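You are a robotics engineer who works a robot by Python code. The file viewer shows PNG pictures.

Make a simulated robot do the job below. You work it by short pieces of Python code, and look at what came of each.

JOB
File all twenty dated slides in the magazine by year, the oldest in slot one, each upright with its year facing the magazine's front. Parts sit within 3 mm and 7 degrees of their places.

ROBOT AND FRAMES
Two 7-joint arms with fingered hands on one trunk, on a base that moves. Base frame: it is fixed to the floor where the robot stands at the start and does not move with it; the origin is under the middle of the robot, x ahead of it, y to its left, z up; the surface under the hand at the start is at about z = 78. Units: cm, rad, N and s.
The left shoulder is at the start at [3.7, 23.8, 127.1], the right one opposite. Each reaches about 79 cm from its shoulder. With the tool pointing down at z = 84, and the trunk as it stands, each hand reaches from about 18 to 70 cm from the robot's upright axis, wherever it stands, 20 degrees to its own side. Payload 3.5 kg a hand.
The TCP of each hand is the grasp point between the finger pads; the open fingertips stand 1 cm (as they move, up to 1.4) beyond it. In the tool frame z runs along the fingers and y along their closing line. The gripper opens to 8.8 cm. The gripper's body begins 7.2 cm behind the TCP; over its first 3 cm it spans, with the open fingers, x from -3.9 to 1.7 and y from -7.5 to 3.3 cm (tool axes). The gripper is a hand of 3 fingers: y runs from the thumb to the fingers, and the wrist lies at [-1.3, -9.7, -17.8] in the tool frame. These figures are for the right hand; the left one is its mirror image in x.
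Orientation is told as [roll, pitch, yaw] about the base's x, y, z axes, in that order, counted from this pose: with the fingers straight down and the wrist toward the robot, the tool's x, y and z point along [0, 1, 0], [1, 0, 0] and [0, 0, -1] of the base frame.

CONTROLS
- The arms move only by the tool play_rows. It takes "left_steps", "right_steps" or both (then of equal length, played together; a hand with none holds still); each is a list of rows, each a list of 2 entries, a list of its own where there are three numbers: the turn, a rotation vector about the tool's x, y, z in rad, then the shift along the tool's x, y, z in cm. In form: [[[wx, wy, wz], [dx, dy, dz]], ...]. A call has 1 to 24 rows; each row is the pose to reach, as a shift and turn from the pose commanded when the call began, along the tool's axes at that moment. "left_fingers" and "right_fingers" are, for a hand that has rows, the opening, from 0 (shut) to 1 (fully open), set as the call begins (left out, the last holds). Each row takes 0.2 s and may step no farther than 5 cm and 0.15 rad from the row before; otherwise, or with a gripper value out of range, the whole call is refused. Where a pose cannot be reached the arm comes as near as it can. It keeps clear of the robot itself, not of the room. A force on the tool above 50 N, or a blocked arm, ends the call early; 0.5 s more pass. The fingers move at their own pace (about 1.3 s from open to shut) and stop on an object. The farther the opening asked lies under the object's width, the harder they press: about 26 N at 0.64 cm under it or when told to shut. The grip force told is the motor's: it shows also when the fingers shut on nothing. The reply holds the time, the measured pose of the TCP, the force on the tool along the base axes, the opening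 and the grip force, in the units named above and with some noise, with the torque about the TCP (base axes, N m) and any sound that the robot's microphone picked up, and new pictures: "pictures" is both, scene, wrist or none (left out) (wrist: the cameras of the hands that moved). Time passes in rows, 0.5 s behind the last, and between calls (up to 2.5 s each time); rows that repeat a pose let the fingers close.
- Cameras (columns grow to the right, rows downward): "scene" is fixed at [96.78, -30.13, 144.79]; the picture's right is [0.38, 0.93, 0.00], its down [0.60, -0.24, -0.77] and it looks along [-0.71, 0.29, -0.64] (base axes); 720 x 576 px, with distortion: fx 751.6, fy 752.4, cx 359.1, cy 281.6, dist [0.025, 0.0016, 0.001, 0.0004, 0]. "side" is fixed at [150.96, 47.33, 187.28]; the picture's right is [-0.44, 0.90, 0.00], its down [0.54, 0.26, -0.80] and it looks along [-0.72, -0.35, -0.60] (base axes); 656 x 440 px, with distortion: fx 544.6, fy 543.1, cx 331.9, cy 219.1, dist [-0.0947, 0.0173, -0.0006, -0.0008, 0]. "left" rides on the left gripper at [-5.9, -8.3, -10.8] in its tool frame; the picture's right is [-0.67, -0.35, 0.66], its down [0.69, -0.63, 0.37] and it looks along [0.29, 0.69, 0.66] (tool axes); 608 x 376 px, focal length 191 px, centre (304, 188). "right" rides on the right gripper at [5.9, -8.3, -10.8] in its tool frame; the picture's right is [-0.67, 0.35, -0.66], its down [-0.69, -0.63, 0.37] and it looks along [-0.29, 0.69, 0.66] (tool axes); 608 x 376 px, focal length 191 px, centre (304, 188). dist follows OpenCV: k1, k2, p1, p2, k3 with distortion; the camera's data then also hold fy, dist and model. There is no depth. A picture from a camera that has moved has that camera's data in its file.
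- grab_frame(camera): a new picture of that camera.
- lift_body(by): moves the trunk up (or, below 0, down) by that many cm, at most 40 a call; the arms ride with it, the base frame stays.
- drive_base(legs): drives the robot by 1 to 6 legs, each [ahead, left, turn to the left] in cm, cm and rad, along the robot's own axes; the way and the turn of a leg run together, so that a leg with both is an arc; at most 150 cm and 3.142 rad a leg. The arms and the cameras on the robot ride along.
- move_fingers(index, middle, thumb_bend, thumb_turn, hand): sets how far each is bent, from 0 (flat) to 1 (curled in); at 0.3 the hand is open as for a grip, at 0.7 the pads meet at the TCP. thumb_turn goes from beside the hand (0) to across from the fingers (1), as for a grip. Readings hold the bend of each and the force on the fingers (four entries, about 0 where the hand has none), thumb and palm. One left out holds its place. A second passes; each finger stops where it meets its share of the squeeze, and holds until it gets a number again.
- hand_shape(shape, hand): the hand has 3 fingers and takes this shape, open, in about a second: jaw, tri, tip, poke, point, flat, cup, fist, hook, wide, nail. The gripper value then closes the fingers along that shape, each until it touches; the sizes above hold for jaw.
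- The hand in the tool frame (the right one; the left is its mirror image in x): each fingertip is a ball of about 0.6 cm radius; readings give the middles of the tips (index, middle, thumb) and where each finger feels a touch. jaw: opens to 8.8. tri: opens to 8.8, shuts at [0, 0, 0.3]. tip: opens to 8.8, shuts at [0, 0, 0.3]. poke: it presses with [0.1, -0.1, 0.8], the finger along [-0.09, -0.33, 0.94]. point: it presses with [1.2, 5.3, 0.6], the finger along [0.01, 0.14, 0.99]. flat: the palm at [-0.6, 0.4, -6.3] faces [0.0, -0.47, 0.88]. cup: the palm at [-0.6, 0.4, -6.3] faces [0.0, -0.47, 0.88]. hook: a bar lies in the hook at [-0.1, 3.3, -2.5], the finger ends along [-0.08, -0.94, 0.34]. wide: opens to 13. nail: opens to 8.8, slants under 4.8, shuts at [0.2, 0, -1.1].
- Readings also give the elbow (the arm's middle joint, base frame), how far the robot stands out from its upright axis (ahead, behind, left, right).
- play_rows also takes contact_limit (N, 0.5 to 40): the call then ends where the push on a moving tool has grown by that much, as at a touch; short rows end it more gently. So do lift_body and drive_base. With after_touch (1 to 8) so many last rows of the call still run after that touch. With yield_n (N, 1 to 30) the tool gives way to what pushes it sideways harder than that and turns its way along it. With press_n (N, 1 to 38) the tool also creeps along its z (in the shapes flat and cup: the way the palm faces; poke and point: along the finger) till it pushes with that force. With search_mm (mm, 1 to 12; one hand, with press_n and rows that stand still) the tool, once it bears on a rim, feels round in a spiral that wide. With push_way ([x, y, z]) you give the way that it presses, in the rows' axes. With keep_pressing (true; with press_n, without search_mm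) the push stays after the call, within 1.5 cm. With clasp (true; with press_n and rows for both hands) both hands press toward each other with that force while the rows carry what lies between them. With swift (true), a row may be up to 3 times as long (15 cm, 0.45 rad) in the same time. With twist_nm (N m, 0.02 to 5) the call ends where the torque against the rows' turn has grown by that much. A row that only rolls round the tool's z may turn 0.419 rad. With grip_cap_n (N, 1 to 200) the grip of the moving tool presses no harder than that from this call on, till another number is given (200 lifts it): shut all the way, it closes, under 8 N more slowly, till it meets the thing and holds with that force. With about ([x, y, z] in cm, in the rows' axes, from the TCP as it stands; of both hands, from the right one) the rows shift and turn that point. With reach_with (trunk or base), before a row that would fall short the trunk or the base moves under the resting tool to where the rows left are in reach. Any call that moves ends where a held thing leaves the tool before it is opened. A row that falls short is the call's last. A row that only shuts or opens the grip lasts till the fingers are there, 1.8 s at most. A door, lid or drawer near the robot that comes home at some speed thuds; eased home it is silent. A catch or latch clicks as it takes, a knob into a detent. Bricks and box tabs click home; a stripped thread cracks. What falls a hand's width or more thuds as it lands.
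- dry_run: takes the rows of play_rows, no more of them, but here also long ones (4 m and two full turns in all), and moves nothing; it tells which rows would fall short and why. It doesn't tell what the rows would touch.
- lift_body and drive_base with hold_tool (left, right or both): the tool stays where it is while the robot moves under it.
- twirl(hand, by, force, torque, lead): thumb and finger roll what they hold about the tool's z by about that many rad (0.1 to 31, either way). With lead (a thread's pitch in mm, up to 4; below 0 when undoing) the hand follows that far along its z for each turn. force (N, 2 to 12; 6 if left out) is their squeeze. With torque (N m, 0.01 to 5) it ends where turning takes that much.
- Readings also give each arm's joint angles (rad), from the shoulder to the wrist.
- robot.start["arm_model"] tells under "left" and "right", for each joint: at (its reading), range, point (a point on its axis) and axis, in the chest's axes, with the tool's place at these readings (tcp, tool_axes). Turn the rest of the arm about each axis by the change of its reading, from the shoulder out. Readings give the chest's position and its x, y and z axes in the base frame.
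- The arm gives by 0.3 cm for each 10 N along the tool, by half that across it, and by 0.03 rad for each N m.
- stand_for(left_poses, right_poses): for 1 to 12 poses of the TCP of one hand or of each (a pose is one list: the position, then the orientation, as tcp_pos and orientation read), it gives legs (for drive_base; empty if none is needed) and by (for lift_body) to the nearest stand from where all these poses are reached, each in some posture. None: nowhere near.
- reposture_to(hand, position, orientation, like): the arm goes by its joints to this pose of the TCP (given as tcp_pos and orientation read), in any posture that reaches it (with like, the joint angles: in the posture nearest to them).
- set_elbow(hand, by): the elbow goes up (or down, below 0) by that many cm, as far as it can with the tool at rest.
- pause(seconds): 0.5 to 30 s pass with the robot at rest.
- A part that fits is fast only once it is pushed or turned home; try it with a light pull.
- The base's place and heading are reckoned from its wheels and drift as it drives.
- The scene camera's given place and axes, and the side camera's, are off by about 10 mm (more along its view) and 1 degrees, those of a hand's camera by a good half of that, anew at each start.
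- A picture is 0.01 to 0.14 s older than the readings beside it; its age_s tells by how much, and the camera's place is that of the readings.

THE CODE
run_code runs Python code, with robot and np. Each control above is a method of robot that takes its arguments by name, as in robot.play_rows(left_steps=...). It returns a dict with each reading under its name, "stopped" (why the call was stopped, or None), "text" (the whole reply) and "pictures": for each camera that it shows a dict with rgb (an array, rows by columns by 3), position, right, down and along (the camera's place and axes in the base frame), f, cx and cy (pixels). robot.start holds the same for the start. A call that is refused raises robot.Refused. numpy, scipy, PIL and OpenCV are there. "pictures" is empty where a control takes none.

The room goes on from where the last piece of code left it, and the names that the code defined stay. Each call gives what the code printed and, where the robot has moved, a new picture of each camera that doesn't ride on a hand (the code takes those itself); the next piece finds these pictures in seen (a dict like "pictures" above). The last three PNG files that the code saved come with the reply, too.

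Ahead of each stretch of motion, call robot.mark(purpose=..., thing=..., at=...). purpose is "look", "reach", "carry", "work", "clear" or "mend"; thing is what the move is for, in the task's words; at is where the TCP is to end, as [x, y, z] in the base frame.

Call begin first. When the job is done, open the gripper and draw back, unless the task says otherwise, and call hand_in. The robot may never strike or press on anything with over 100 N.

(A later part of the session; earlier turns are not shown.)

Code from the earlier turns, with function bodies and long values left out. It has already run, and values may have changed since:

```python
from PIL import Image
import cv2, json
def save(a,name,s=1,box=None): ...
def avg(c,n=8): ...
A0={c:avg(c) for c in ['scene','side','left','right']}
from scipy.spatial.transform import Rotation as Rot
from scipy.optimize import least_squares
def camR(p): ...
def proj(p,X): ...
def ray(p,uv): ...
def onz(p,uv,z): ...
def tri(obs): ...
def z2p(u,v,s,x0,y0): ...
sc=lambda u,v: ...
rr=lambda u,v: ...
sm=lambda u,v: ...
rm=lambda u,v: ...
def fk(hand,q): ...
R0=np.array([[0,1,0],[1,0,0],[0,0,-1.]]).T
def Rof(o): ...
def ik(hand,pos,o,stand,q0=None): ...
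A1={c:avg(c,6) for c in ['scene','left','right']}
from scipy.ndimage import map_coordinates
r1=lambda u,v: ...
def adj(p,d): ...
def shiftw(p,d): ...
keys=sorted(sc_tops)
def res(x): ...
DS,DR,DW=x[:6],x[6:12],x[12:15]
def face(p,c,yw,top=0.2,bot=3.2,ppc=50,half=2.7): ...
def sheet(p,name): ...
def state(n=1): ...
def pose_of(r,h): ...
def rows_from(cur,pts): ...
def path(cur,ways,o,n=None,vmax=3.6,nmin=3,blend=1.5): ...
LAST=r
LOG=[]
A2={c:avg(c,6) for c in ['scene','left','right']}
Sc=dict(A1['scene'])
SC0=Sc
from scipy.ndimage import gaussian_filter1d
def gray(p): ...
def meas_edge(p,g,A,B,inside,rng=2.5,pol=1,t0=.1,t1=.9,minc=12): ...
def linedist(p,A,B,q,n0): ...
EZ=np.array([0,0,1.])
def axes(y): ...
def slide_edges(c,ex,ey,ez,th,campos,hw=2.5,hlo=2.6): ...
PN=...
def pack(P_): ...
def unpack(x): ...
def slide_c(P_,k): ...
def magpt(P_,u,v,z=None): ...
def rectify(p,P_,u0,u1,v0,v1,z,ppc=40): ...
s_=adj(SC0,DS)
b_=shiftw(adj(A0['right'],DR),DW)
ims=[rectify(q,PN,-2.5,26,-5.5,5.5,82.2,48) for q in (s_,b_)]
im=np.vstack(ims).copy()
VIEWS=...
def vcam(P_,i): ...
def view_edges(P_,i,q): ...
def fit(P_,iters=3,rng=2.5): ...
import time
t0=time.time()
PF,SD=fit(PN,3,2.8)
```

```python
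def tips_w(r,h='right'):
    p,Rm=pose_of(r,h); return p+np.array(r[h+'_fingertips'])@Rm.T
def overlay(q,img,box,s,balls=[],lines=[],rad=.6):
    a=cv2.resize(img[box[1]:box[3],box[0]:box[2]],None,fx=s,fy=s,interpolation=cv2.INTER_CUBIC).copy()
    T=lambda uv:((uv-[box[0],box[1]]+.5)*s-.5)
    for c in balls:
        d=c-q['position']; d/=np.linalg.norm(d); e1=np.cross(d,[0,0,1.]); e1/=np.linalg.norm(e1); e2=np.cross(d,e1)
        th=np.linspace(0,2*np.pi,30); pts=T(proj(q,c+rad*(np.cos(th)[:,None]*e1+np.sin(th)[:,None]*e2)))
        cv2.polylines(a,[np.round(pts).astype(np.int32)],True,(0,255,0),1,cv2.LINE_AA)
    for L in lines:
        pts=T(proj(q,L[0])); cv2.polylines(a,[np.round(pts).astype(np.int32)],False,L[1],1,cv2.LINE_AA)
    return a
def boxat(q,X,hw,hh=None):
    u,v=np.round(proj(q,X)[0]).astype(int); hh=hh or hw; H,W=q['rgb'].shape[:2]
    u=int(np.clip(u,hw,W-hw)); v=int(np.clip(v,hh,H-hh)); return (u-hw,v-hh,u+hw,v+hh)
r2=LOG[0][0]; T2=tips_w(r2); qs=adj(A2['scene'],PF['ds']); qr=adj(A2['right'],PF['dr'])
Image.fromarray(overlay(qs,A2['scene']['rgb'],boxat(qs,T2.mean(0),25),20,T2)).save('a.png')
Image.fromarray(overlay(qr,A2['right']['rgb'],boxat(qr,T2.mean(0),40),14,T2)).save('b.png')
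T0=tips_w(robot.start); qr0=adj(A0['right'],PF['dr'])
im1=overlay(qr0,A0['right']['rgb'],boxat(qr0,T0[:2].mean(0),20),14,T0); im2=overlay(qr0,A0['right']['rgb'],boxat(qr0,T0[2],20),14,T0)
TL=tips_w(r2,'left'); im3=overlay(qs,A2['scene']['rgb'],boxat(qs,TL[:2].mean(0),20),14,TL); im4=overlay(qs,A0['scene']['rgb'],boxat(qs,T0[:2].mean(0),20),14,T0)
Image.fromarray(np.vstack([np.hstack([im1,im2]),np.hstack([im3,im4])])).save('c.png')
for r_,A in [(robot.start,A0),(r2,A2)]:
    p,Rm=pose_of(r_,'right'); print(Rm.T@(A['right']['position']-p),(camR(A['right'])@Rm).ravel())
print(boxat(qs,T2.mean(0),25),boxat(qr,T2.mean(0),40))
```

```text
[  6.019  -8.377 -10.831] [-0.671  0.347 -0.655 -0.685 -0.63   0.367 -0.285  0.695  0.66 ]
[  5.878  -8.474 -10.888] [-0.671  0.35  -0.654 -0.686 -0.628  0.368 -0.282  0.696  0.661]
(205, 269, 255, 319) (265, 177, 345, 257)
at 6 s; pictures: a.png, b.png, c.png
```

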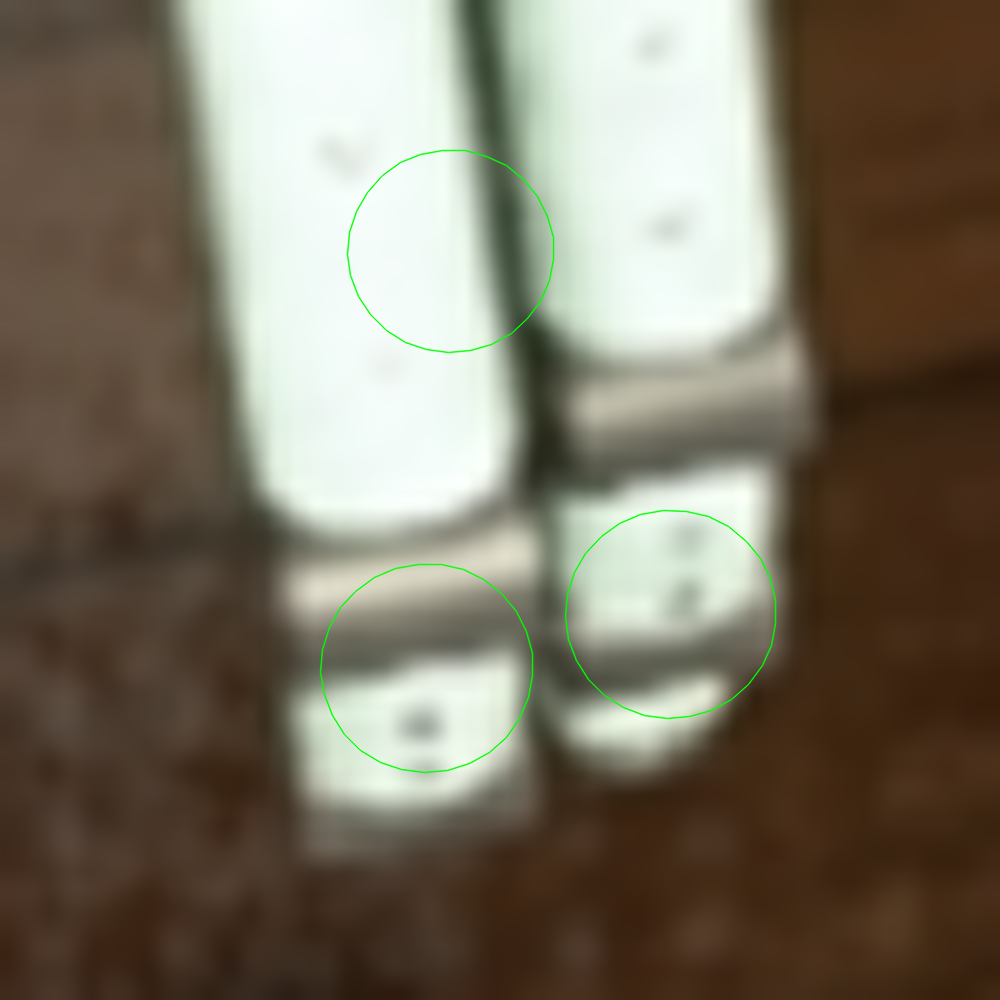

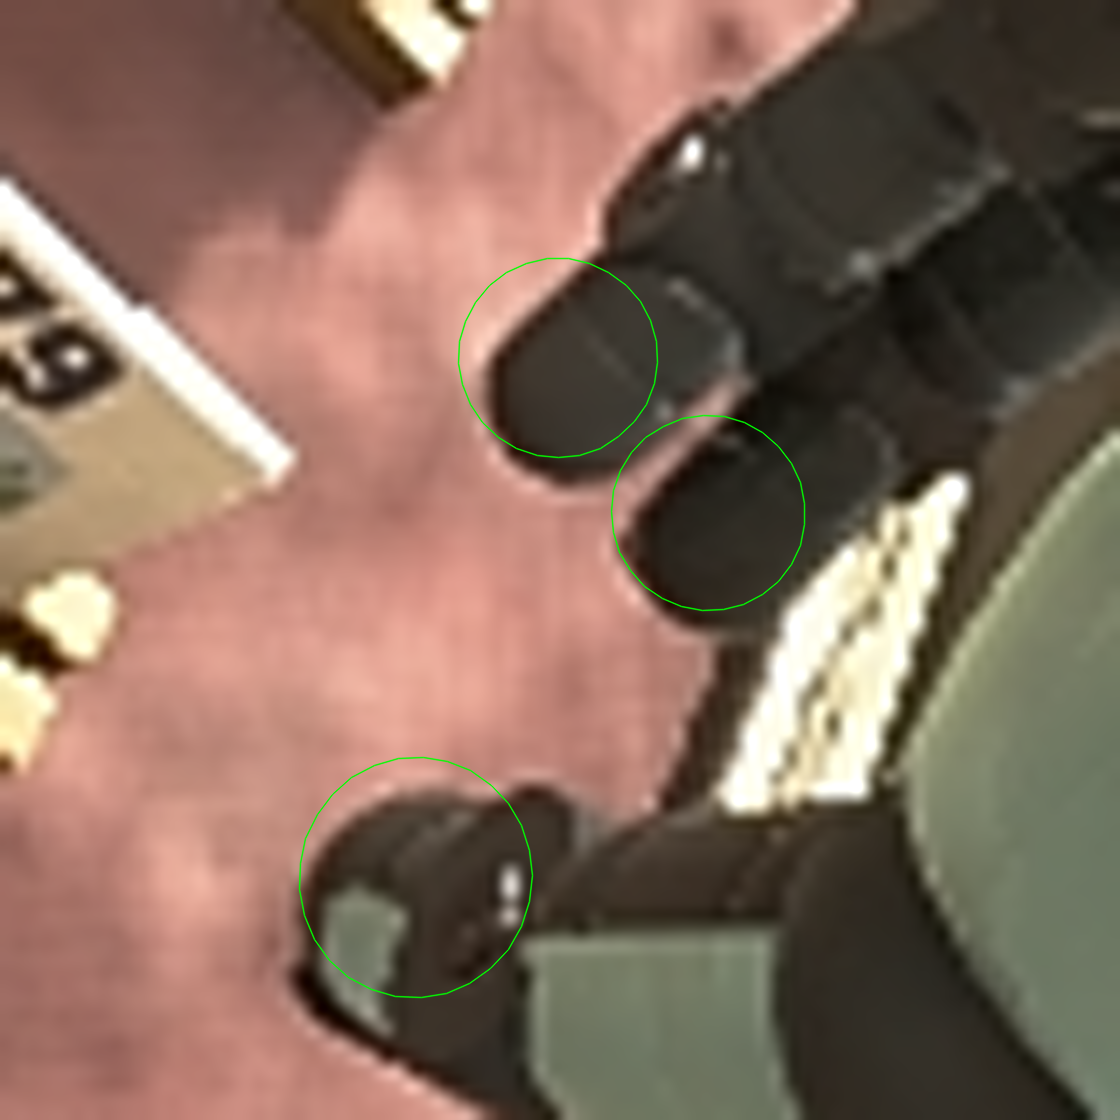

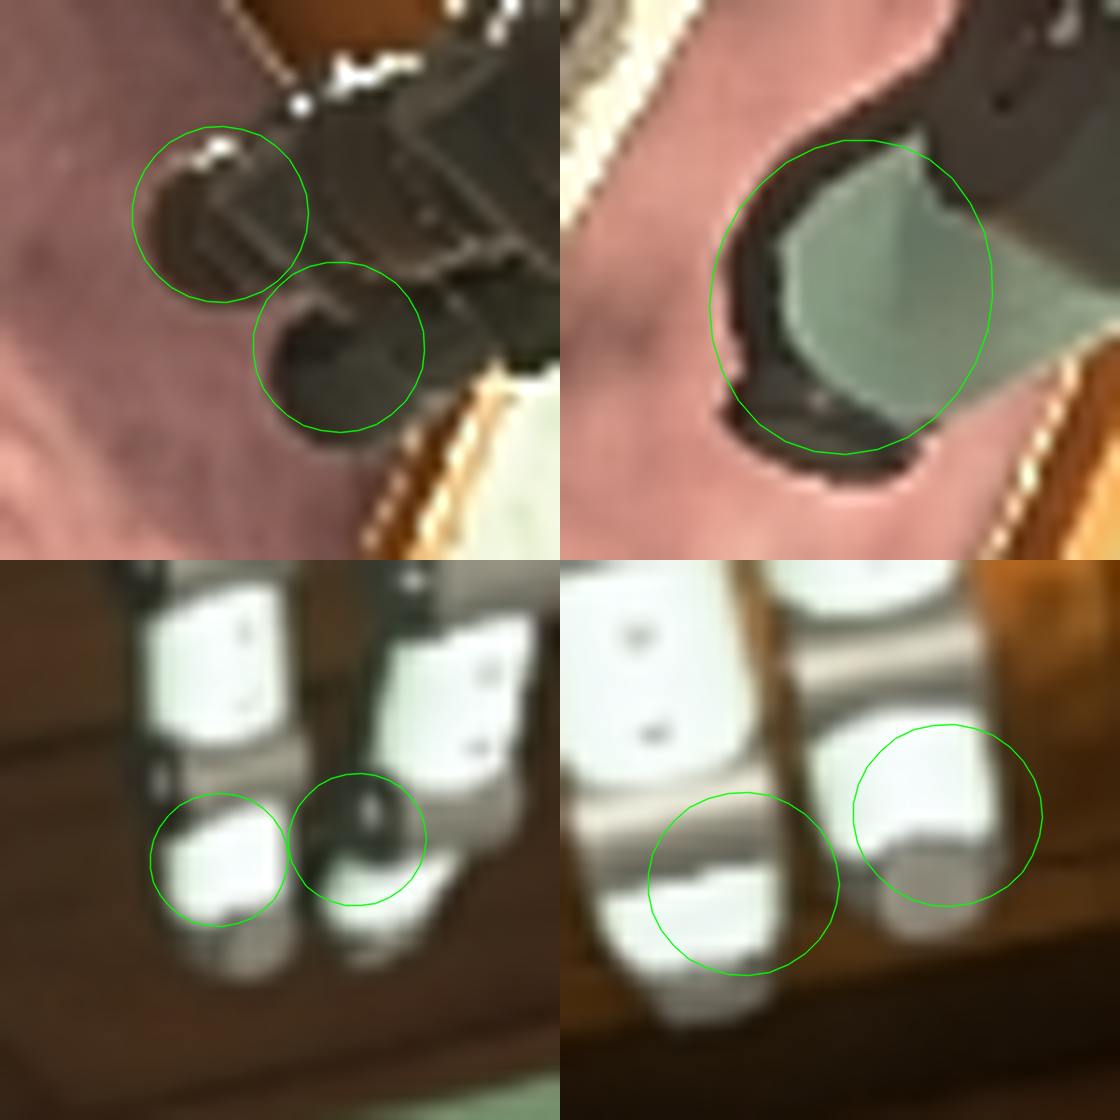

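```python
def bz(u,v,box,s): return z2p(u,v,s,box[0],box[1])
bs=boxat(qs,T2.mean(0),25); br=boxat(qr,T2.mean(0),40)
MOUNT_R=None
# mount from readings
offs=[];Rms=[]
for r_,A in [(robot.start,A0),(r2,A2)]:
    p,Rm=pose_of(r_,'right'); offs.append(Rm.T@(A['right']['position']-p)); Rms.append(camR(A['right'])@Rm)
MO=np.array([5.92,-8.35,-10.83]); u,s_v,vt=np.linalg.svd(np.mean(Rms,0)); MR=u@vt
def tool_from_cam(p):
    Rm=camR(p).T@MR; return p['position']-Rm@MO,Rm
p2,Rm2=tool_from_cam(A2['right']); T2c=p2+np.array(r2['right_fingertips'])@Rm2.T
p0,Rm0=tool_from_cam(A0['right']); T0c=p0+np.array(robot.start['right_fingertips'])@Rm0.T
b01=boxat(qr0,T0[:2].mean(0),20); b02=boxat(qr0,T0[2],20); b04=boxat(qs,T0[:2].mean(0),20)
TIPOBS=[('r',A2['right'],T2c[0],bz(580,395,br,14)),('r',A2['right'],T2c[1],bz(722,545,br,14)),('r',A2['right'],T2c[2],bz(420,905,br,14)),
 ('r',A0['right'],T0c[0],bz(222,232,b01,14)),('r',A0['right'],T0c[1],bz(347,370,b01,14)),('r',A0['right'],T0c[2],bz(855-560,312,b02,14)),
 ('s',SC0,T2c[0],bz(650,680,bs,20)),('s',SC0,T2c[1],bz(410,750,bs,20)),('s0',SC0,T0c[0],bz(915-560,860-560,b04,14)),('s0',SC0,T0c[1],bz(705-560,940-560,b04,14))]
def tipres(Q):
    o=[]
    for kd,p,X,uv in TIPOBS:
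        if kd=='s0': X=Rot.from_euler('z',Q['dw'][2]).apply(X)+[Q['dw'][0],Q['dw'][1],0]
        o.append(proj(adj(p,Q['dr'] if kd=='r' else Q['ds']),X)[0]-uv)
    return np.array(o)
def fit(P_,iters=2,rng=1.6,quiet=False):
    for it in range(iters):
        M=[]
        for i,V in enumerate(VIEWS):
            q=vcam(P_,i); g=gray(V['p'])
            M.append([meas_edge(q,g,A,B,I,rng=rng if it==0 else 1.6,t0=.05,t1=.95,minc=5 if tag[0]=='dl' else 12) for A,B,I,tag in view_edges(P_,i,q)])
        IDX=[[j for j,m_ in enumerate(Mi) if m_ is not None] for Mi in M]
        MP=[np.array([M[i][j][0] for j in IDX[i]]) for i in range(len(M))]; MN=[np.array([M[i][j][2] for j in IDX[i]]) for i in range(len(M))]
        def f(x,split=False):
            Q=unpack(x); out=[]
            for i,V in enumerate(VIEWS):
                q=vcam(Q,i); E=view_edges(Q,i,q); idx=IDX[i]
                a=proj(q,[E[j][0] for j in idx]); b=proj(q,[E[j][1] for j in idx]); t=b-a; t/=np.linalg.norm(t,axis=1,keepdims=True)
                n=np.c_[-t[:,1],t[:,0]]; n*=np.sign((n*MN[i]).sum(1))[:,None]
                out.append(((n*(MP[i]-a)).sum(1)+Q['bias'][0 if V['kind']=='scene' else 1])/.25)
            if split: return out
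            return np.r_[np.concatenate(out),tipres(Q).ravel()/.8,Q['ds'][:3]/.012,Q['ds'][3:]/.8,Q['dr'][:3]/.006,Q['dr'][3:]/.4,Q['dw']/[.3,.4,.005],
                  (Q['dp'].reshape(-1,6)/[.002,.002,.002,.06,.06,.06]).ravel(),Q['dxy']/.03,(Q['th']-.3)/.05,Q['bias']/.3,(Q['mag'][7]-80.15)/.1,(Q['mag'][4]-1.2)/.002,(Q['tray'][4]-9)/.01,(Q['tray'][5]-7.8)/.02]
        s=least_squares(f,pack(P_),loss='soft_l1',f_scale=1.5,x_scale='jac',max_nfev=8); P_=unpack(s.x)
        print([ (len(o),round(float(np.sqrt(np.mean(o**2))*.25),2)) for o in f(s.x,True)])
    cov=np.linalg.inv(s.jac.T@s.jac); return P_,unpack(np.sqrt(np.diag(cov)))
def show(PF,SD):
    for k in PF:
        if k not in('dp','dxy'): print(k,PF[k],SD[k])
    print(PF['dp'].reshape(-1,6)[:len(VIEWS)]); print(tipres(PF).T)
PF,SD=fit(PF,2); show(PF,SD)
```

```text
[(146, 0.22), (143, 0.13), (61, 0.11), (31, 0.11)]
[(144, 0.22), (143, 0.13), (61, 0.11), (31, 0.11)]
ds [-0.007  0.002  0.009  0.166 -0.343 -0.028] [0.001 0.004 0.003 0.31  0.113 0.115]
dr [ 0.01  -0.004  0.001 -0.278 -0.118 -0.511] [0.003 0.002 0.003 0.041 0.064 0.067]
dw [-0.218 -0.062 -0.001] [0.099 0.103 0.002]
tray [ 31.766 -16.084  84.395  -0.043   9.      7.812] [0.063 0.054 0.056 0.005 0.009 0.011]
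th [0.212] [0.018]
mag [ 30.748 -30.888  82.237  -0.042   1.198   0.435   2.56   80.15 ] [0.087 0.057 0.055 0.005 0.001 0.018 0.007 0.1  ]
bias [-0.082  0.157  0.   ] [0.061 0.044 0.3  ]
[[-0.     0.     0.     0.     0.     0.   ]
 [ 0.001 -0.001  0.001  0.013  0.026 -0.028]
 [ 0.     0.     0.     0.042  0.034 -0.155]
 [ 0.001 -0.001 -0.001  0.015  0.01   0.038]]
[[-0.952 -0.574  0.655 -0.39  -1.013  0.352 -0.71  -0.913 -0.402 -0.   ]
 [-0.087  0.005  0.206  0.435 -0.152 -2.086 -0.197 -0.97   0.124 -0.724]]
at 6 s; pictures: none, as the robot has not moved
```

```python
YW=-0.042
print(p2,Rot.from_matrix(Rm2@R0.T).as_euler('xyz'))
CMD=(np.array([29.33,-18.93,88.03]),Rof([-0.001,0.001,-0.037]))
HIST=[]
def eul(Rm): return Rot.from_matrix(Rm@R0.T).as_euler('xyz')
def play(pts,fingers=None,left=None,verbose=True,**kw):
    global CMD,LAST
    a=dict(right_steps=rows_from(CMD,pts),**kw)
    if fingers is not None: a['right_fingers']=fingers
    if left is not None: a['left_steps']=left
    r=robot.play_rows(**a); LAST=r
    if r['stopped']: CMD=pose_of(r,'right')
    else: CMD=(np.array(pts[-1][0],float),pts[-1][1])
    HIST.append((CMD,r))
    if verbose:
        print('t',r['t'],'stop',r['stopped'],'tcp',r['right_tcp_pos'],'err',np.array(r['right_tcp_pos'])-pts[-1][0],'ori',r['right_orientation'],'F',r['right_contact_force'],'w',r['right_gripper_width'],'gf',r['right_gripper_force'])
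        for l in r['text'].split('\n'):
            if any(w in l.lower() for w in('sound','short','heard','mean','touch','thud','click')): print('   ',l)
    return r
def grasp_pose(k,depth=.6):
    c=slide_c(PF,k); Rm=Rof([0,0,YW])
    return c-Rm@np.array([-.15,-.03,.28-depth])
g=grasp_pose((3,0)); print(g)
pts=path(CMD,[g+[0,0,3]],[0,0,YW],n=13)
cl=pose_of(LAST,'left'); rL=rows_from(cl,path(cl,[[31,46,97]],[0,0,0],n=13))
d=robot.dry_run(right_steps=rows_from(CMD,pts),left_steps=rL); print(d['text'])
if 'every row' in d['text']:
    robot.mark(purpose='reach',thing='slide 1998',at=g.tolist())
    r=play(pts,left=rL); print(r['text'])
    A3={c:avg(c,4) for c in ['scene','right']}; LOG.append((r,A3))
    qr=adj(A3['right'],PF['dr']); print(tool_from_cam(A3['right'])[0])
    def slide_lines(c,ex,ey,ez,col=(0,255,0),th=.25,h=5):
        L=[]
        for s in(-1,1):
            f=c+s*th/2*ex; L.append((np.array([f-2.5*ey,f+2.5*ey,f+2.5*ey-h*ez,f-2.5*ey-h*ez,f-2.5*ey]),col))
        return L
    ex,ey=axes(YW)
    Image.fromarray(overlay(qr,A3['right']['rgb'],(130,60,400,300),5,tips_w(r),slide_lines(slide_c(PF,(3,0)),ex,ey,EZ),.53)).save('a.png')
    SL={k:slide_c(PF,k) for k in keys}; sheet(qr,'b.png')
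```

```text
[ 29.202 -18.916  88.071] [-0.002  0.    -0.035]
[ 58.764 -17.071  84.075]
left hand would fall short: row 5, 6, 7, 8, 9, 10, 11, 12, 13 (row 5: joint 4 at its end (1 is at the shoulder); short by 0.7 cm and 0.0 rad; another posture of the arm reaches the last pose; with reach_with the robot looks for a place from which the rows are in reach)
left fingertips at the last pose, as now bent (base frame): [[36.0, 45.6, 96.7], [36.1, 47.0, 96.6], [26.1, 46.1, 96.8]]
right fingertips at the last pose, as now bent (base frame): [[60.5, -16.7, 86.9], [60.5, -18.1, 86.8], [57.0, -17.1, 87.0]]
at 6 s; pictures: scene, side
```

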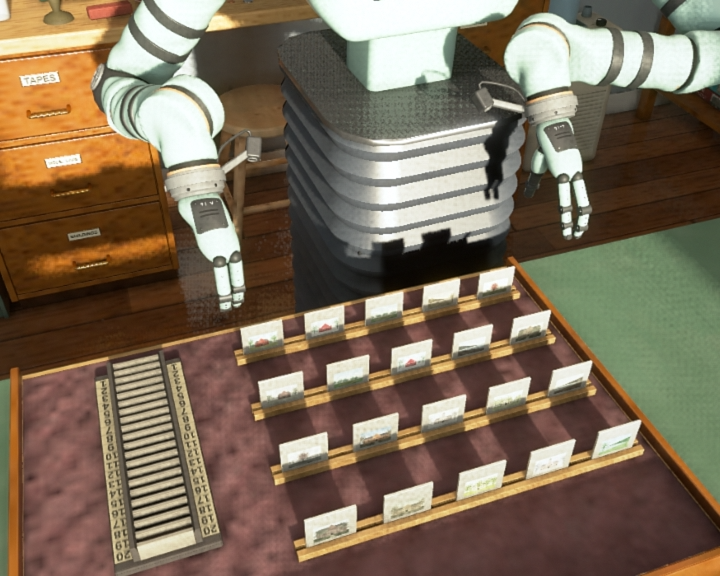

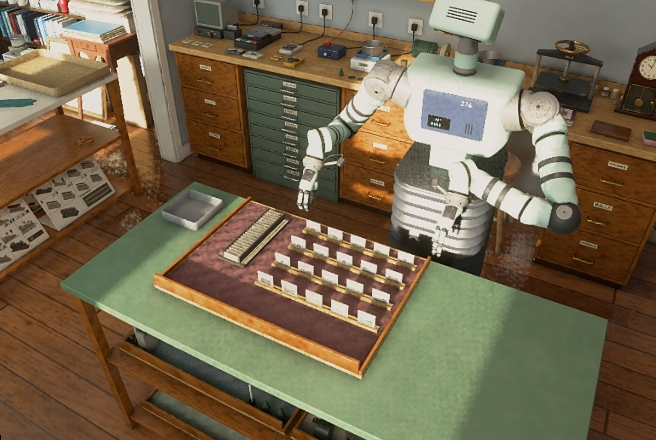

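```python
rL=rows_from(cl,path(cl,[[37,48,91]],[0,0,0],n=13))
d=robot.dry_run(right_steps=rows_from(CMD,pts),left_steps=rL); print(d['text'])
def slide_lines(c,ex,ey,ez,col=(0,255,0),th=.25,h=5):
    L=[]
    for s in(-1,1):
        f=c+s*th/2*ex; L.append((np.array([f-2.5*ey,f+2.5*ey,f+2.5*ey-h*ez,f-2.5*ey-h*ez,f-2.5*ey]),col))
    return L
if 'every row' in d['text']:
    robot.mark(purpose='reach',thing='slide 1998',at=g.tolist())
    r=play(pts,left=rL); print(r['text'])
    A3={c:avg(c,4) for c in ['scene','right']}; LOG.append((r,A3))
    qr=adj(A3['right'],PF['dr']); print(tool_from_cam(A3['right'])[0])
    ex,ey=axes(YW)
    Image.fromarray(overlay(qr,A3['right']['rgb'],(130,60,400,300),5,tips_w(r),slide_lines(slide_c(PF,(3,0)),ex,ey,EZ),.53)).save('a.png')
    SL={k:slide_c(PF,k) for k in keys}; sheet(qr,'b.png')
```

```text
every row is in reach
left fingertips at the last pose, as now bent (base frame): [[42.0, 47.6, 90.7], [42.1, 49.0, 90.6], [32.1, 48.1, 90.8]]
right fingertips at the last pose, as now bent (base frame): [[60.5, -16.7, 86.9], [60.5, -18.1, 86.8], [57.0, -17.1, 87.0]]
t 10.0 stop None tcp [58.97, -17.12, 87.12] err [ 0.206 -0.049  0.045] ori [-0.004, 0.0, -0.046] F [-0.2, -0.2, -0.9] w 2.25 gf 0.0
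t: 10.0
left_tcp_pos: [37.12, 48.13, 90.77]
left_orientation: [0.0, 0.001, 0.001]
left_contact_force: [0.2, 0.4, 0.7]
left_ft_torque: [0.01, 0.0, 0.0]
left_gripper_width: 8.75
left_gripper_force: 0.1
left_shape: jaw
left_bend: [0.3, 0.3, 0.3, 0.97]
left_finger forces: [0.1, 0.0, 0.0, 0.0, 0.0, 0.0]
left_fingertips: [[-0.6, 4.92, 0.24], [0.87, 4.97, 0.37], [0.01, -5.01, 0.03]]
left_joint angles: [0.805, 1.567, -1.257, 2.332, 0.766, -1.059, 1.731]
left_elbow: [11.98, 69.99, 122.38]
right_tcp_pos: [58.97, -17.12, 87.12]
right_orientation: [-0.004, 0.0, -0.046]
right_contact_force: [-0.2, -0.2, -0.9]
right_ft_torque: [0.03, 0.02, -0.05]
right_gripper_width: 2.25
right_gripper_force: 0.0
right_shape: jaw
right_bend: [0.6, 0.6, 0.59, 1.0]
right_finger forces: [0.0, 0.0, 0.0, 0.0, 0.1, 0.0]
right_fingertips: [[0.48, 1.71, 0.28], [-0.94, 1.69, 0.3], [-0.05, -1.75, 0.12]]
right_joint angles: [0.609, 0.508, -0.051, 1.309, 0.827, -1.401, 0.548]
right_elbow: [20.71, -19.21, 100.75]
left joints allow a turn about the tool's z of: [0.524, -0.873]
right joints allow a turn about the tool's z of: [1.745, -1.222]
trunk travel left (down, up): [-29.0, 16.5]
robot x, y, heading: [-1.54, 16.66, -0.002]
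stands out: [65.2, 23.5, 59.9, 43.1]
chest position: [-1.94, 17.21, 121.35]
chest axes: [[0.9971, 0.0008, -0.076], [-0.0009, 1.0, -0.0003], [0.076, 0.0004, 0.9971]]
[ 58.991 -17.165  87.018]
at 10 s; pictures: scene, side, a.png, b.png
```

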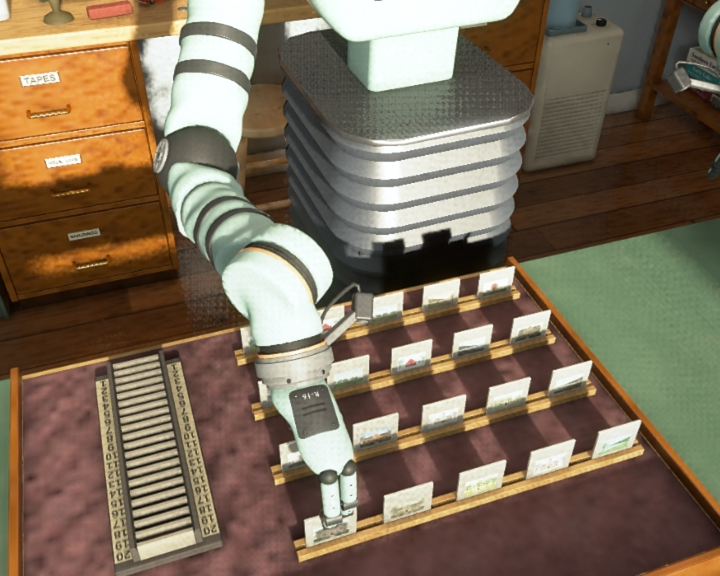

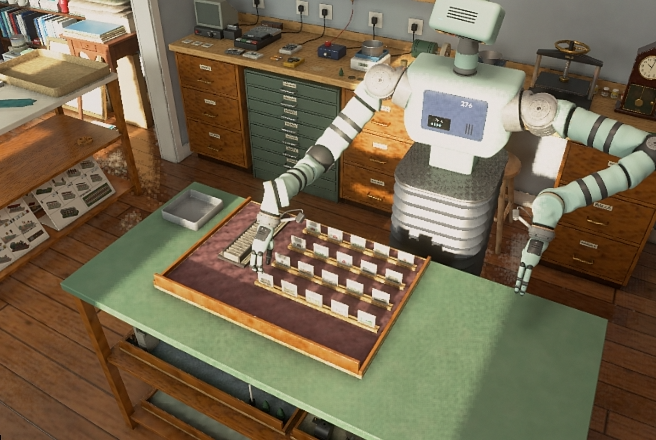

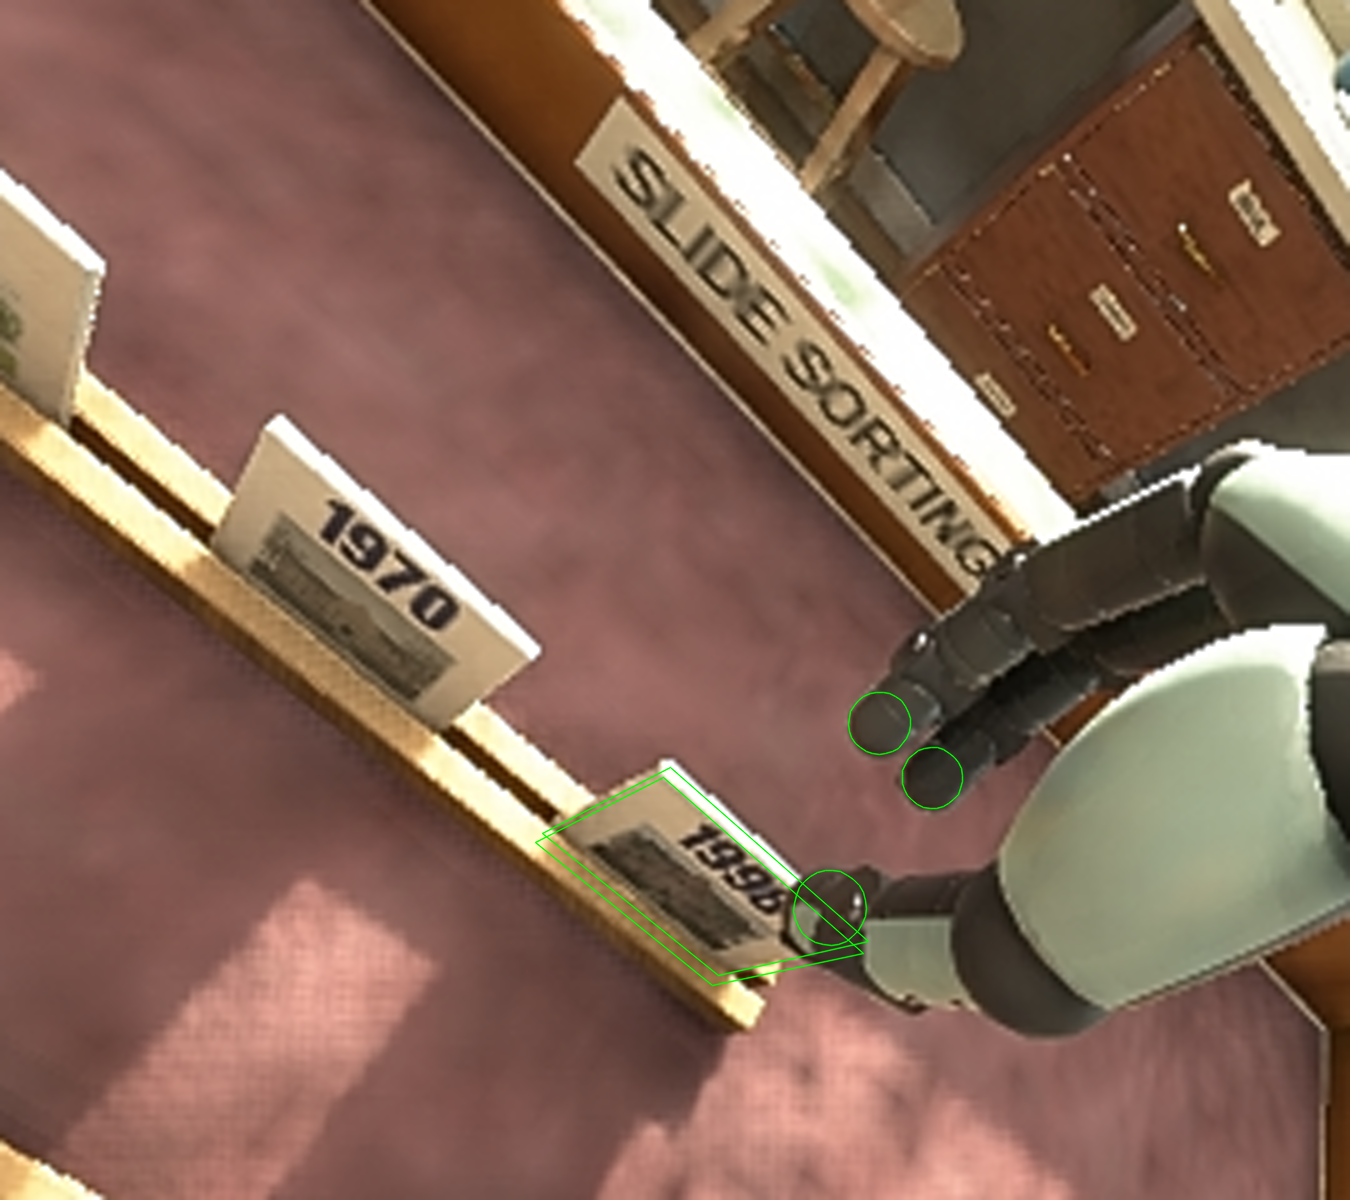

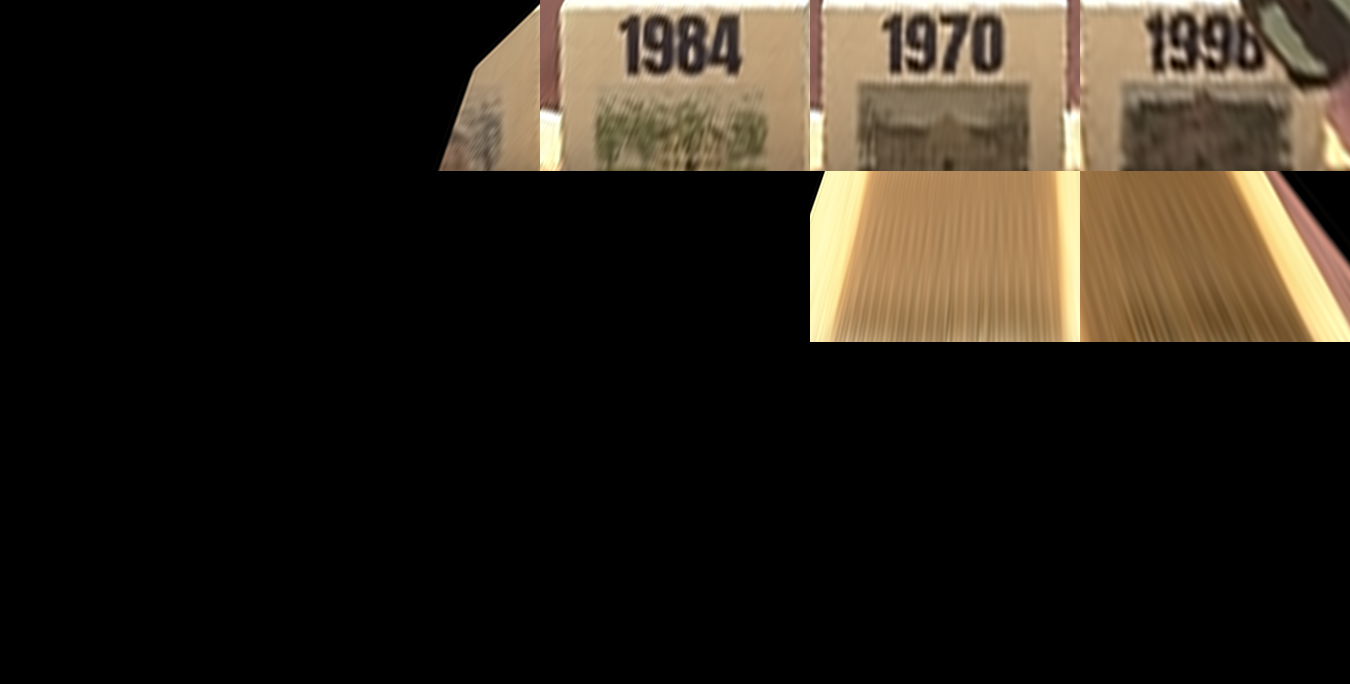

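```python
VIEWS.append(dict(p=A3['right'],kind='r',slides=[(3,1),(3,2),(3,0)],mag=[]))
_ve=view_edges
def view_edges(P_,i,q):
    E=_ve(P_,i,q)
    if i==4: E=E[:8]+[E[9],E[11]]
    return E
PF,SD=fit(PF,2,2.6); show(PF,SD)
qs=adj(A3['scene'],PF['ds']); p3,Rm3=tool_from_cam(A3['right']); T3=p3+np.array(r['right_fingertips'])@Rm3.T
b3=boxat(qs,T3.mean(0)-[0,0,2],40)
Image.fromarray(overlay(qs,A3['scene']['rgb'],b3,14,T3,slide_lines(slide_c(PF,(3,0)),ex,ey,EZ),.53)).save('a.png')
print(grasp_pose((3,0)))
for i in range(3):
    p_=robot.grab_frame(camera='right')['pictures']['right']; print(p_['position'],p_['age_s'])
```

```text
[(145, 0.26), (143, 0.17), (62, 0.25), (31, 0.11), (10, 0.21)]
[(144, 0.22), (143, 0.13), (61, 0.1), (31, 0.1), (10, 0.1)]
ds [-0.007  0.003  0.01   0.307 -0.315 -0.061] [0.001 0.002 0.002 0.182 0.105 0.103]
dr [ 0.01  -0.004  0.001 -0.268 -0.116 -0.559] [0.002 0.002 0.002 0.04  0.049 0.066]
dw [-0.16  -0.069 -0.001] [0.093 0.099 0.002]
tray [ 31.798 -16.077  84.385  -0.041   9.003   7.814] [0.059 0.053 0.056 0.003 0.008 0.011]
th [0.218] [0.017]
mag [ 30.801 -30.89   82.229  -0.04    1.199   0.436   2.562  80.15 ] [0.068 0.057 0.055 0.003 0.001 0.017 0.007 0.1  ]
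bias [-0.089  0.155  0.   ] [0.058 0.042 0.3  ]
[[-0.     0.     0.     0.     0.     0.   ]
 [ 0.001 -0.001  0.001  0.006  0.035 -0.008]
 [-0.    -0.     0.     0.037  0.021 -0.103]
 [ 0.001 -0.001 -0.     0.017 -0.004  0.092]
 [ 0.001  0.    -0.001  0.018  0.028 -0.09 ]]
[[-0.976 -0.632  0.616 -0.413 -1.059  0.338 -0.829 -1.029 -0.434 -0.034]
 [-0.089 -0.017  0.061  0.511 -0.093 -2.462 -0.414 -1.202  0.207 -0.65 ]]
[ 58.814 -17.018  84.065]
[ 50.93 -10.81  97.82] 0.044
[ 50.93 -10.81  97.82] 0.044
[ 50.93 -10.81  97.82] 0.044
at 10 s; pictures: a.png
```

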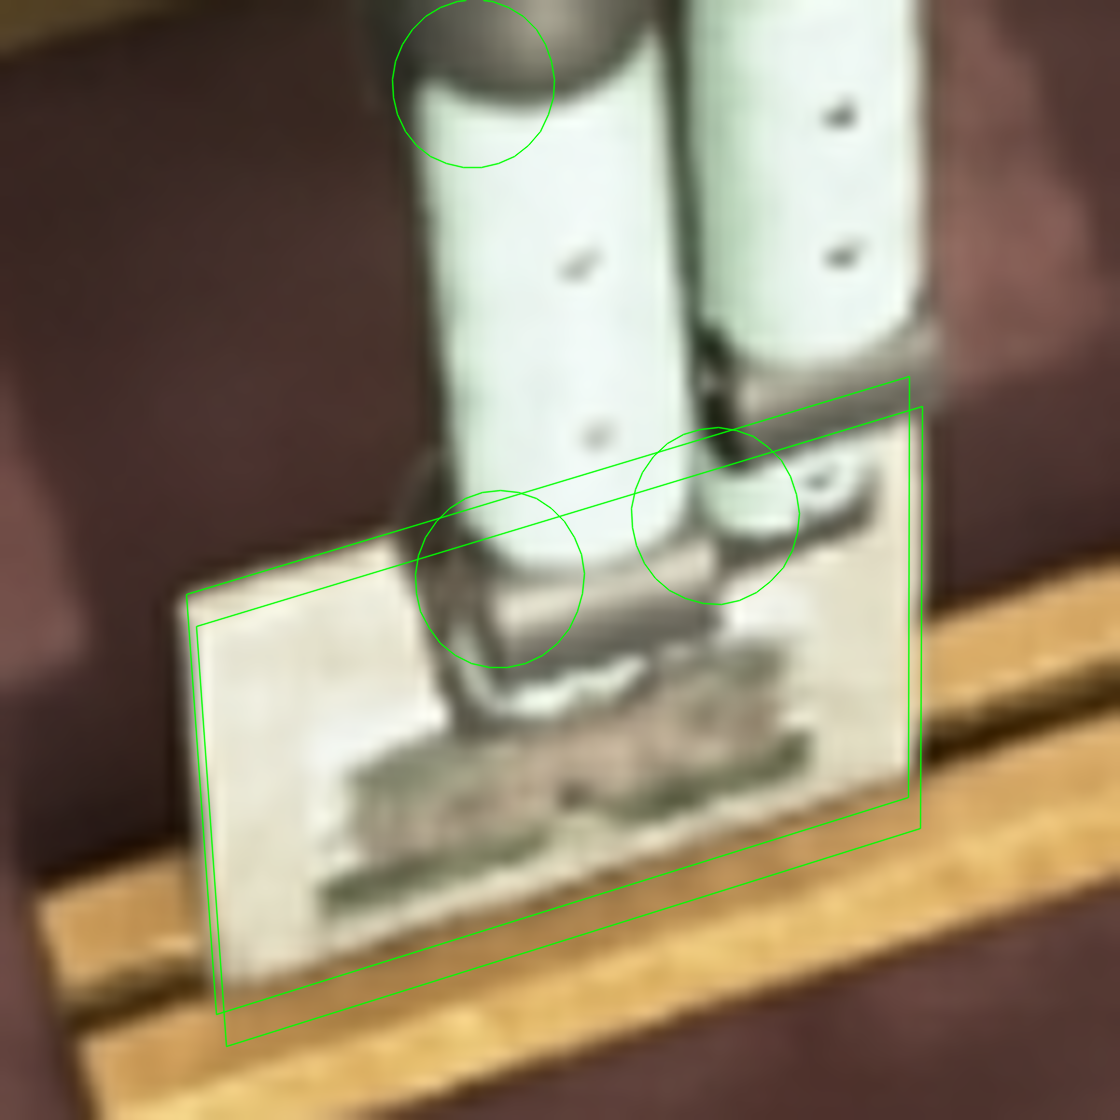

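```python
YW=-0.0405
OFF=np.array([.17,-.07,.02])
g=grasp_pose((3,0))
r=play(path(CMD,[g-OFF],[0,0,YW],n=4))
r=play([CMD]*2,fingers=0,grip_cap_n=10); print(r['text'])
A4={c:avg(c,3) for c in ['scene','right']}; LOG.append((r,A4))
qr=adj(A4['right'],PF['dr']); print(tool_from_cam(A4['right'])[0])
Image.fromarray(overlay(qr,A4['right']['rgb'],(230,160,360,280),9,tips_w(r),slide_lines(slide_c(PF,(3,0)),ex,ey,EZ),.53)).save('a.png')
Image.fromarray(overlay(qs,A4['scene']['rgb'],b3,12,tips_w(r),slide_lines(slide_c(PF,(3,0)),ex,ey,EZ),.53)).save('b.png')
```

```text
t 11.2 stop None tcp [58.57, -17.01, 83.95] err [-0.074 -0.062 -0.095] ori [-0.004, 0.0, -0.046] F [0.6, 0.4, 1.0] w 2.25 gf 0.1
t 13.0 stop None tcp [58.58, -17.01, 83.99] err [-0.064 -0.062 -0.055] ori [-0.004, 0.0, -0.046] F [0.4, 0.8, 0.6] w 0.03 gf 9.7
    left_mean force: [0.09, 0.16, -0.03]
    right_mean force: [0.29, 0.01, 0.27]
    right_touch: [[0.42, -0.03, 0.31], [-0.94, -0.07, 0.33], [-0.06, -0.3, 0.2]]
t: 13.0
left_tcp_pos: [37.08, 48.12, 90.82]
left_orientation: [0.0, 0.001, 0.001]
left_contact_force: [0.7, -0.8, 0.3]
left_mean force: [0.09, 0.16, -0.03]
left_ft_torque: [-0.01, -0.01, -0.03]
left_gripper_width: 8.75
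left_gripper_force: 0.1
left_shape: jaw
left_bend: [0.3, 0.3, 0.3, 0.97]
left_finger forces: [0.0, 0.1, 0.0, 0.0, 0.1, 0.1]
left_fingertips: [[-0.6, 4.92, 0.24], [0.87, 4.97, 0.37], [0.01, -5.01, 0.03]]
left_joint angles: [0.805, 1.569, -1.257, 2.335, 0.768, -1.061, 1.733]
left_elbow: [11.98, 69.99, 122.38]
right_tcp_pos: [58.58, -17.01, 83.99]
right_orientation: [-0.004, 0.0, -0.046]
right_contact_force: [0.4, 0.8, 0.6]
right_mean force: [0.29, 0.01, 0.27]
right_ft_torque: [0.02, -0.04, 0.0]
right_gripper_width: 0.03
right_gripper_force: 9.7
right_shape: jaw
right_bend: [0.71, 0.71, 0.69, 1.0]
right_finger forces: [5.0, 3.6, 0.0, 0.0, 8.1, 0.1]
right_fingertips: [[0.41, 0.41, 0.33], [-0.96, 0.3, 0.33], [-0.04, -0.69, 0.16]]
right_touch: [[0.42, -0.03, 0.31], [-0.94, -0.07, 0.33], [-0.06, -0.3, 0.2]]
right_joint angles: [0.585, 0.492, -0.073, 1.255, 0.782, -1.299, 0.508]
right_elbow: [19.87, -18.89, 99.6]
right joints allow a turn about the tool's z of: [1.571, -1.047]
trunk travel left (down, up): [-29.0, 16.5]
robot x, y, heading: [-1.54, 16.66, -0.002]
stands out: [64.0, 23.5, 59.9, 42.7]
chest position: [-1.95, 17.21, 121.35]
chest axes: [[0.9971, 0.0008, -0.076], [-0.0008, 1.0, -0.0004], [0.076, 0.0004, 0.9971]]
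[ 58.497 -17.109  84.1  ]
at 13 s; pictures: scene, side, a.png, b.png
```

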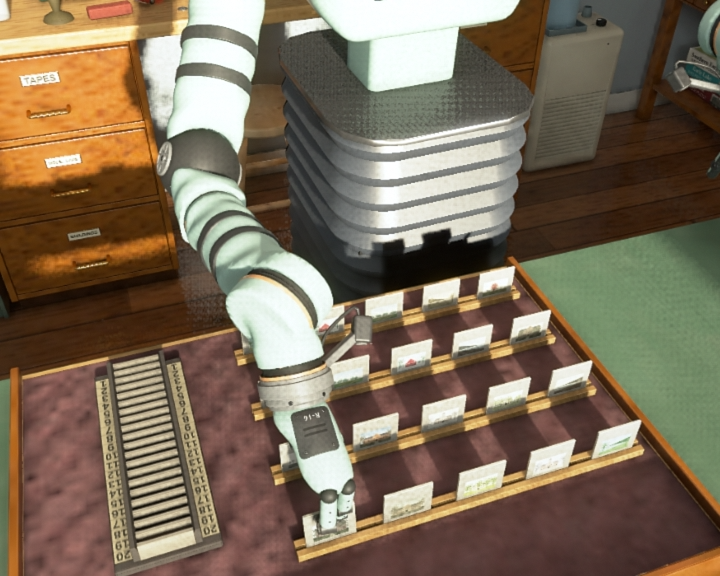

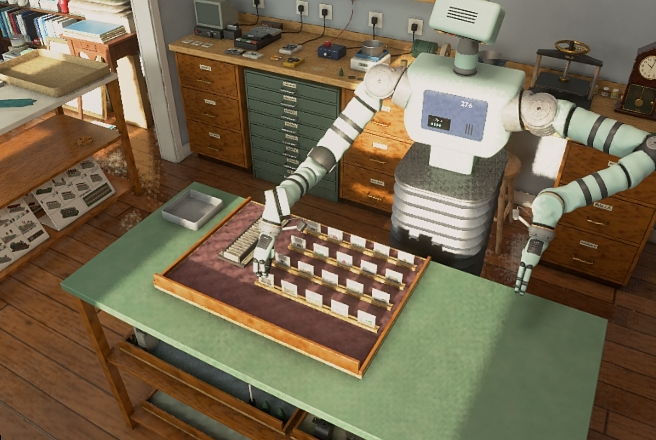

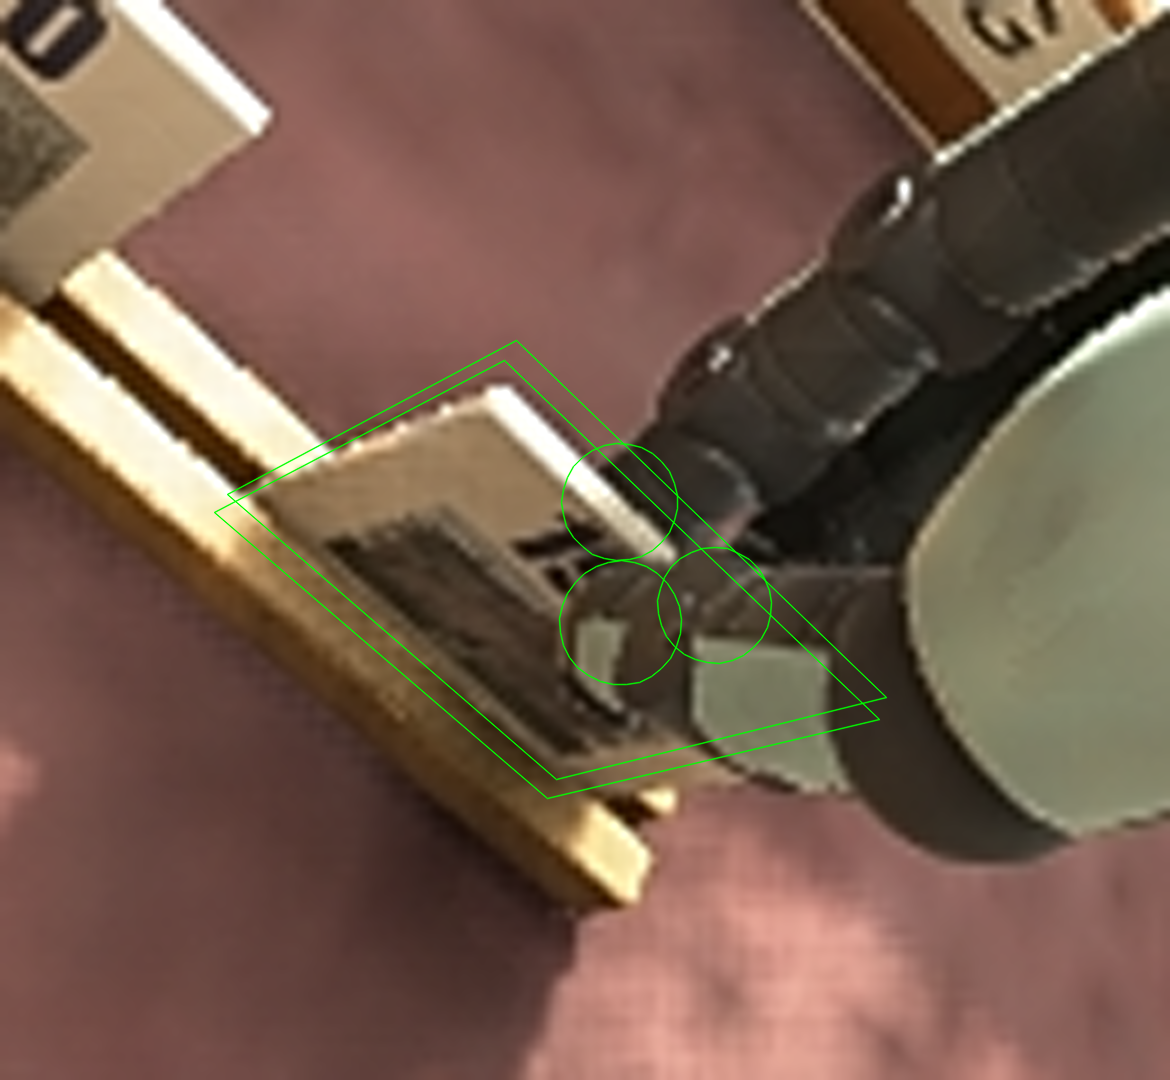

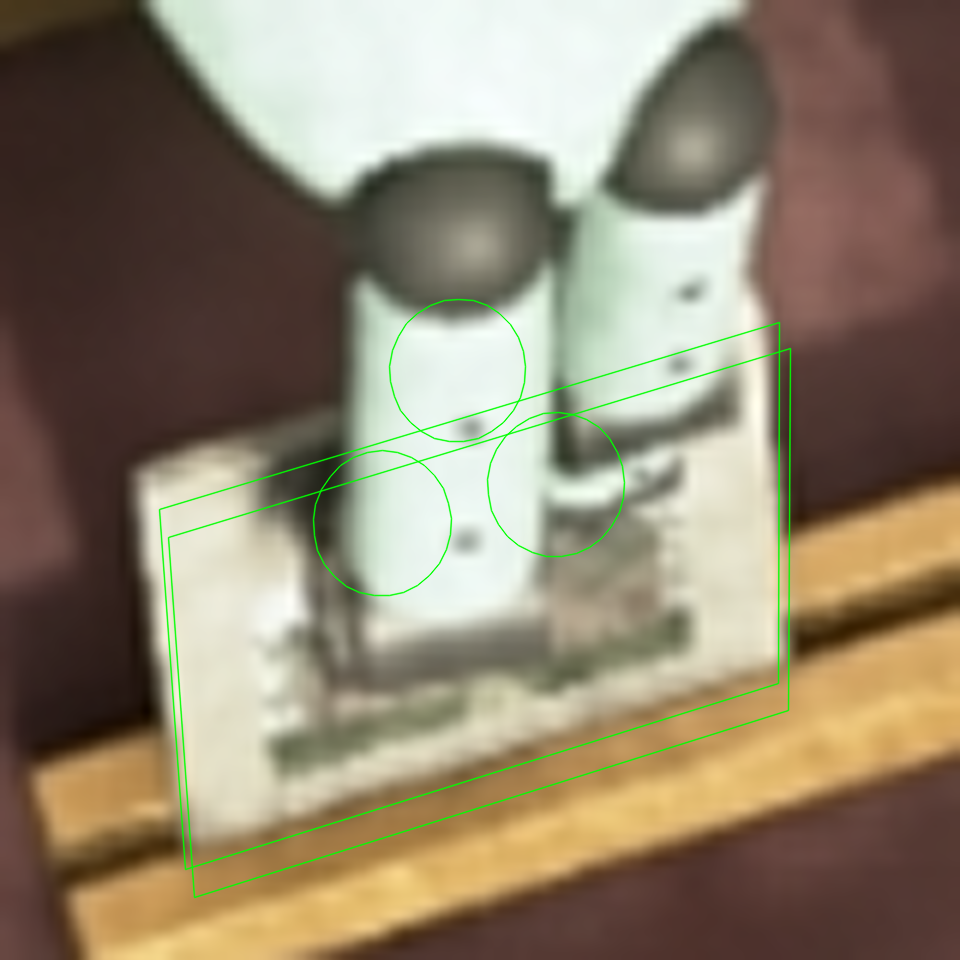

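```python
def slot_c(k): return magpt(PF,(k-1)*PF['mag'][4],0)
print(slot_c(20))
robot.mark(purpose='carry',thing='slide 1998 to slot 20',at=(slot_c(20)+[0,0,3]).tolist())
p0=CMD[0]; Rm=CMD[1]
pts=[(p0+[.4,0,0],Rm),(p0+[.42,0,.3],Rm),(p0+[.42,0,1.5],Rm),(p0+[.3,-.3,3.4],Rm),(p0+[.1,-.8,4.6],Rm),(p0+[0,-1,5],Rm)]
r=play(pts); print(r['right_fingertips'],r['right_touch'],r['right_finger forces'])
A5={c:avg(c,3) for c in ['scene','right']}; LOG.append((r,A5))
qr=adj(A5['right'],PF['dr']); pt,Rt=tool_from_cam(A5['right']); print(pt)
c=pt+Rt@[-.15,-.17,-.35]
Image.fromarray(overlay(qr,A5['right']['rgb'],(230,160,360,280),9,[],slide_lines(c,Rt[:,1],Rt[:,0],-Rt[:,2]),.53)).save('a.png')
Image.fromarray(overlay(qs,A5['scene']['rgb'],boxat(qs,c-[0,0,2],40),12,[],slide_lines(c,Rt[:,1],Rt[:,0],-Rt[:,2]),.53)).save('b.png')
```

```text
[ 53.557 -31.801  82.229]
t 14.6 stop None tcp [58.74, -18.03, 89.24] err [ 0.096 -0.082  0.195] ori [-0.004, 0.0, -0.046] F [-0.5, 0.5, 0.3] w 0.01 gf 9.8
    right_touch: [[0.44, 0.02, 0.28], [-1.03, 0.03, 0.3], [-0.05, -0.24, 0.2]]
[[0.41, 0.41, 0.33], [-0.96, 0.3, 0.33], [-0.04, -0.69, 0.16]] [[0.44, 0.02, 0.28], [-1.03, 0.03, 0.3], [-0.05, -0.24, 0.2]] [5.4, 2.8, 0.0, 0.0, 8.2, 0.1]
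[ 58.553 -18.092  89.253]
at 15 s; pictures: scene, side, a.png, b.png
```

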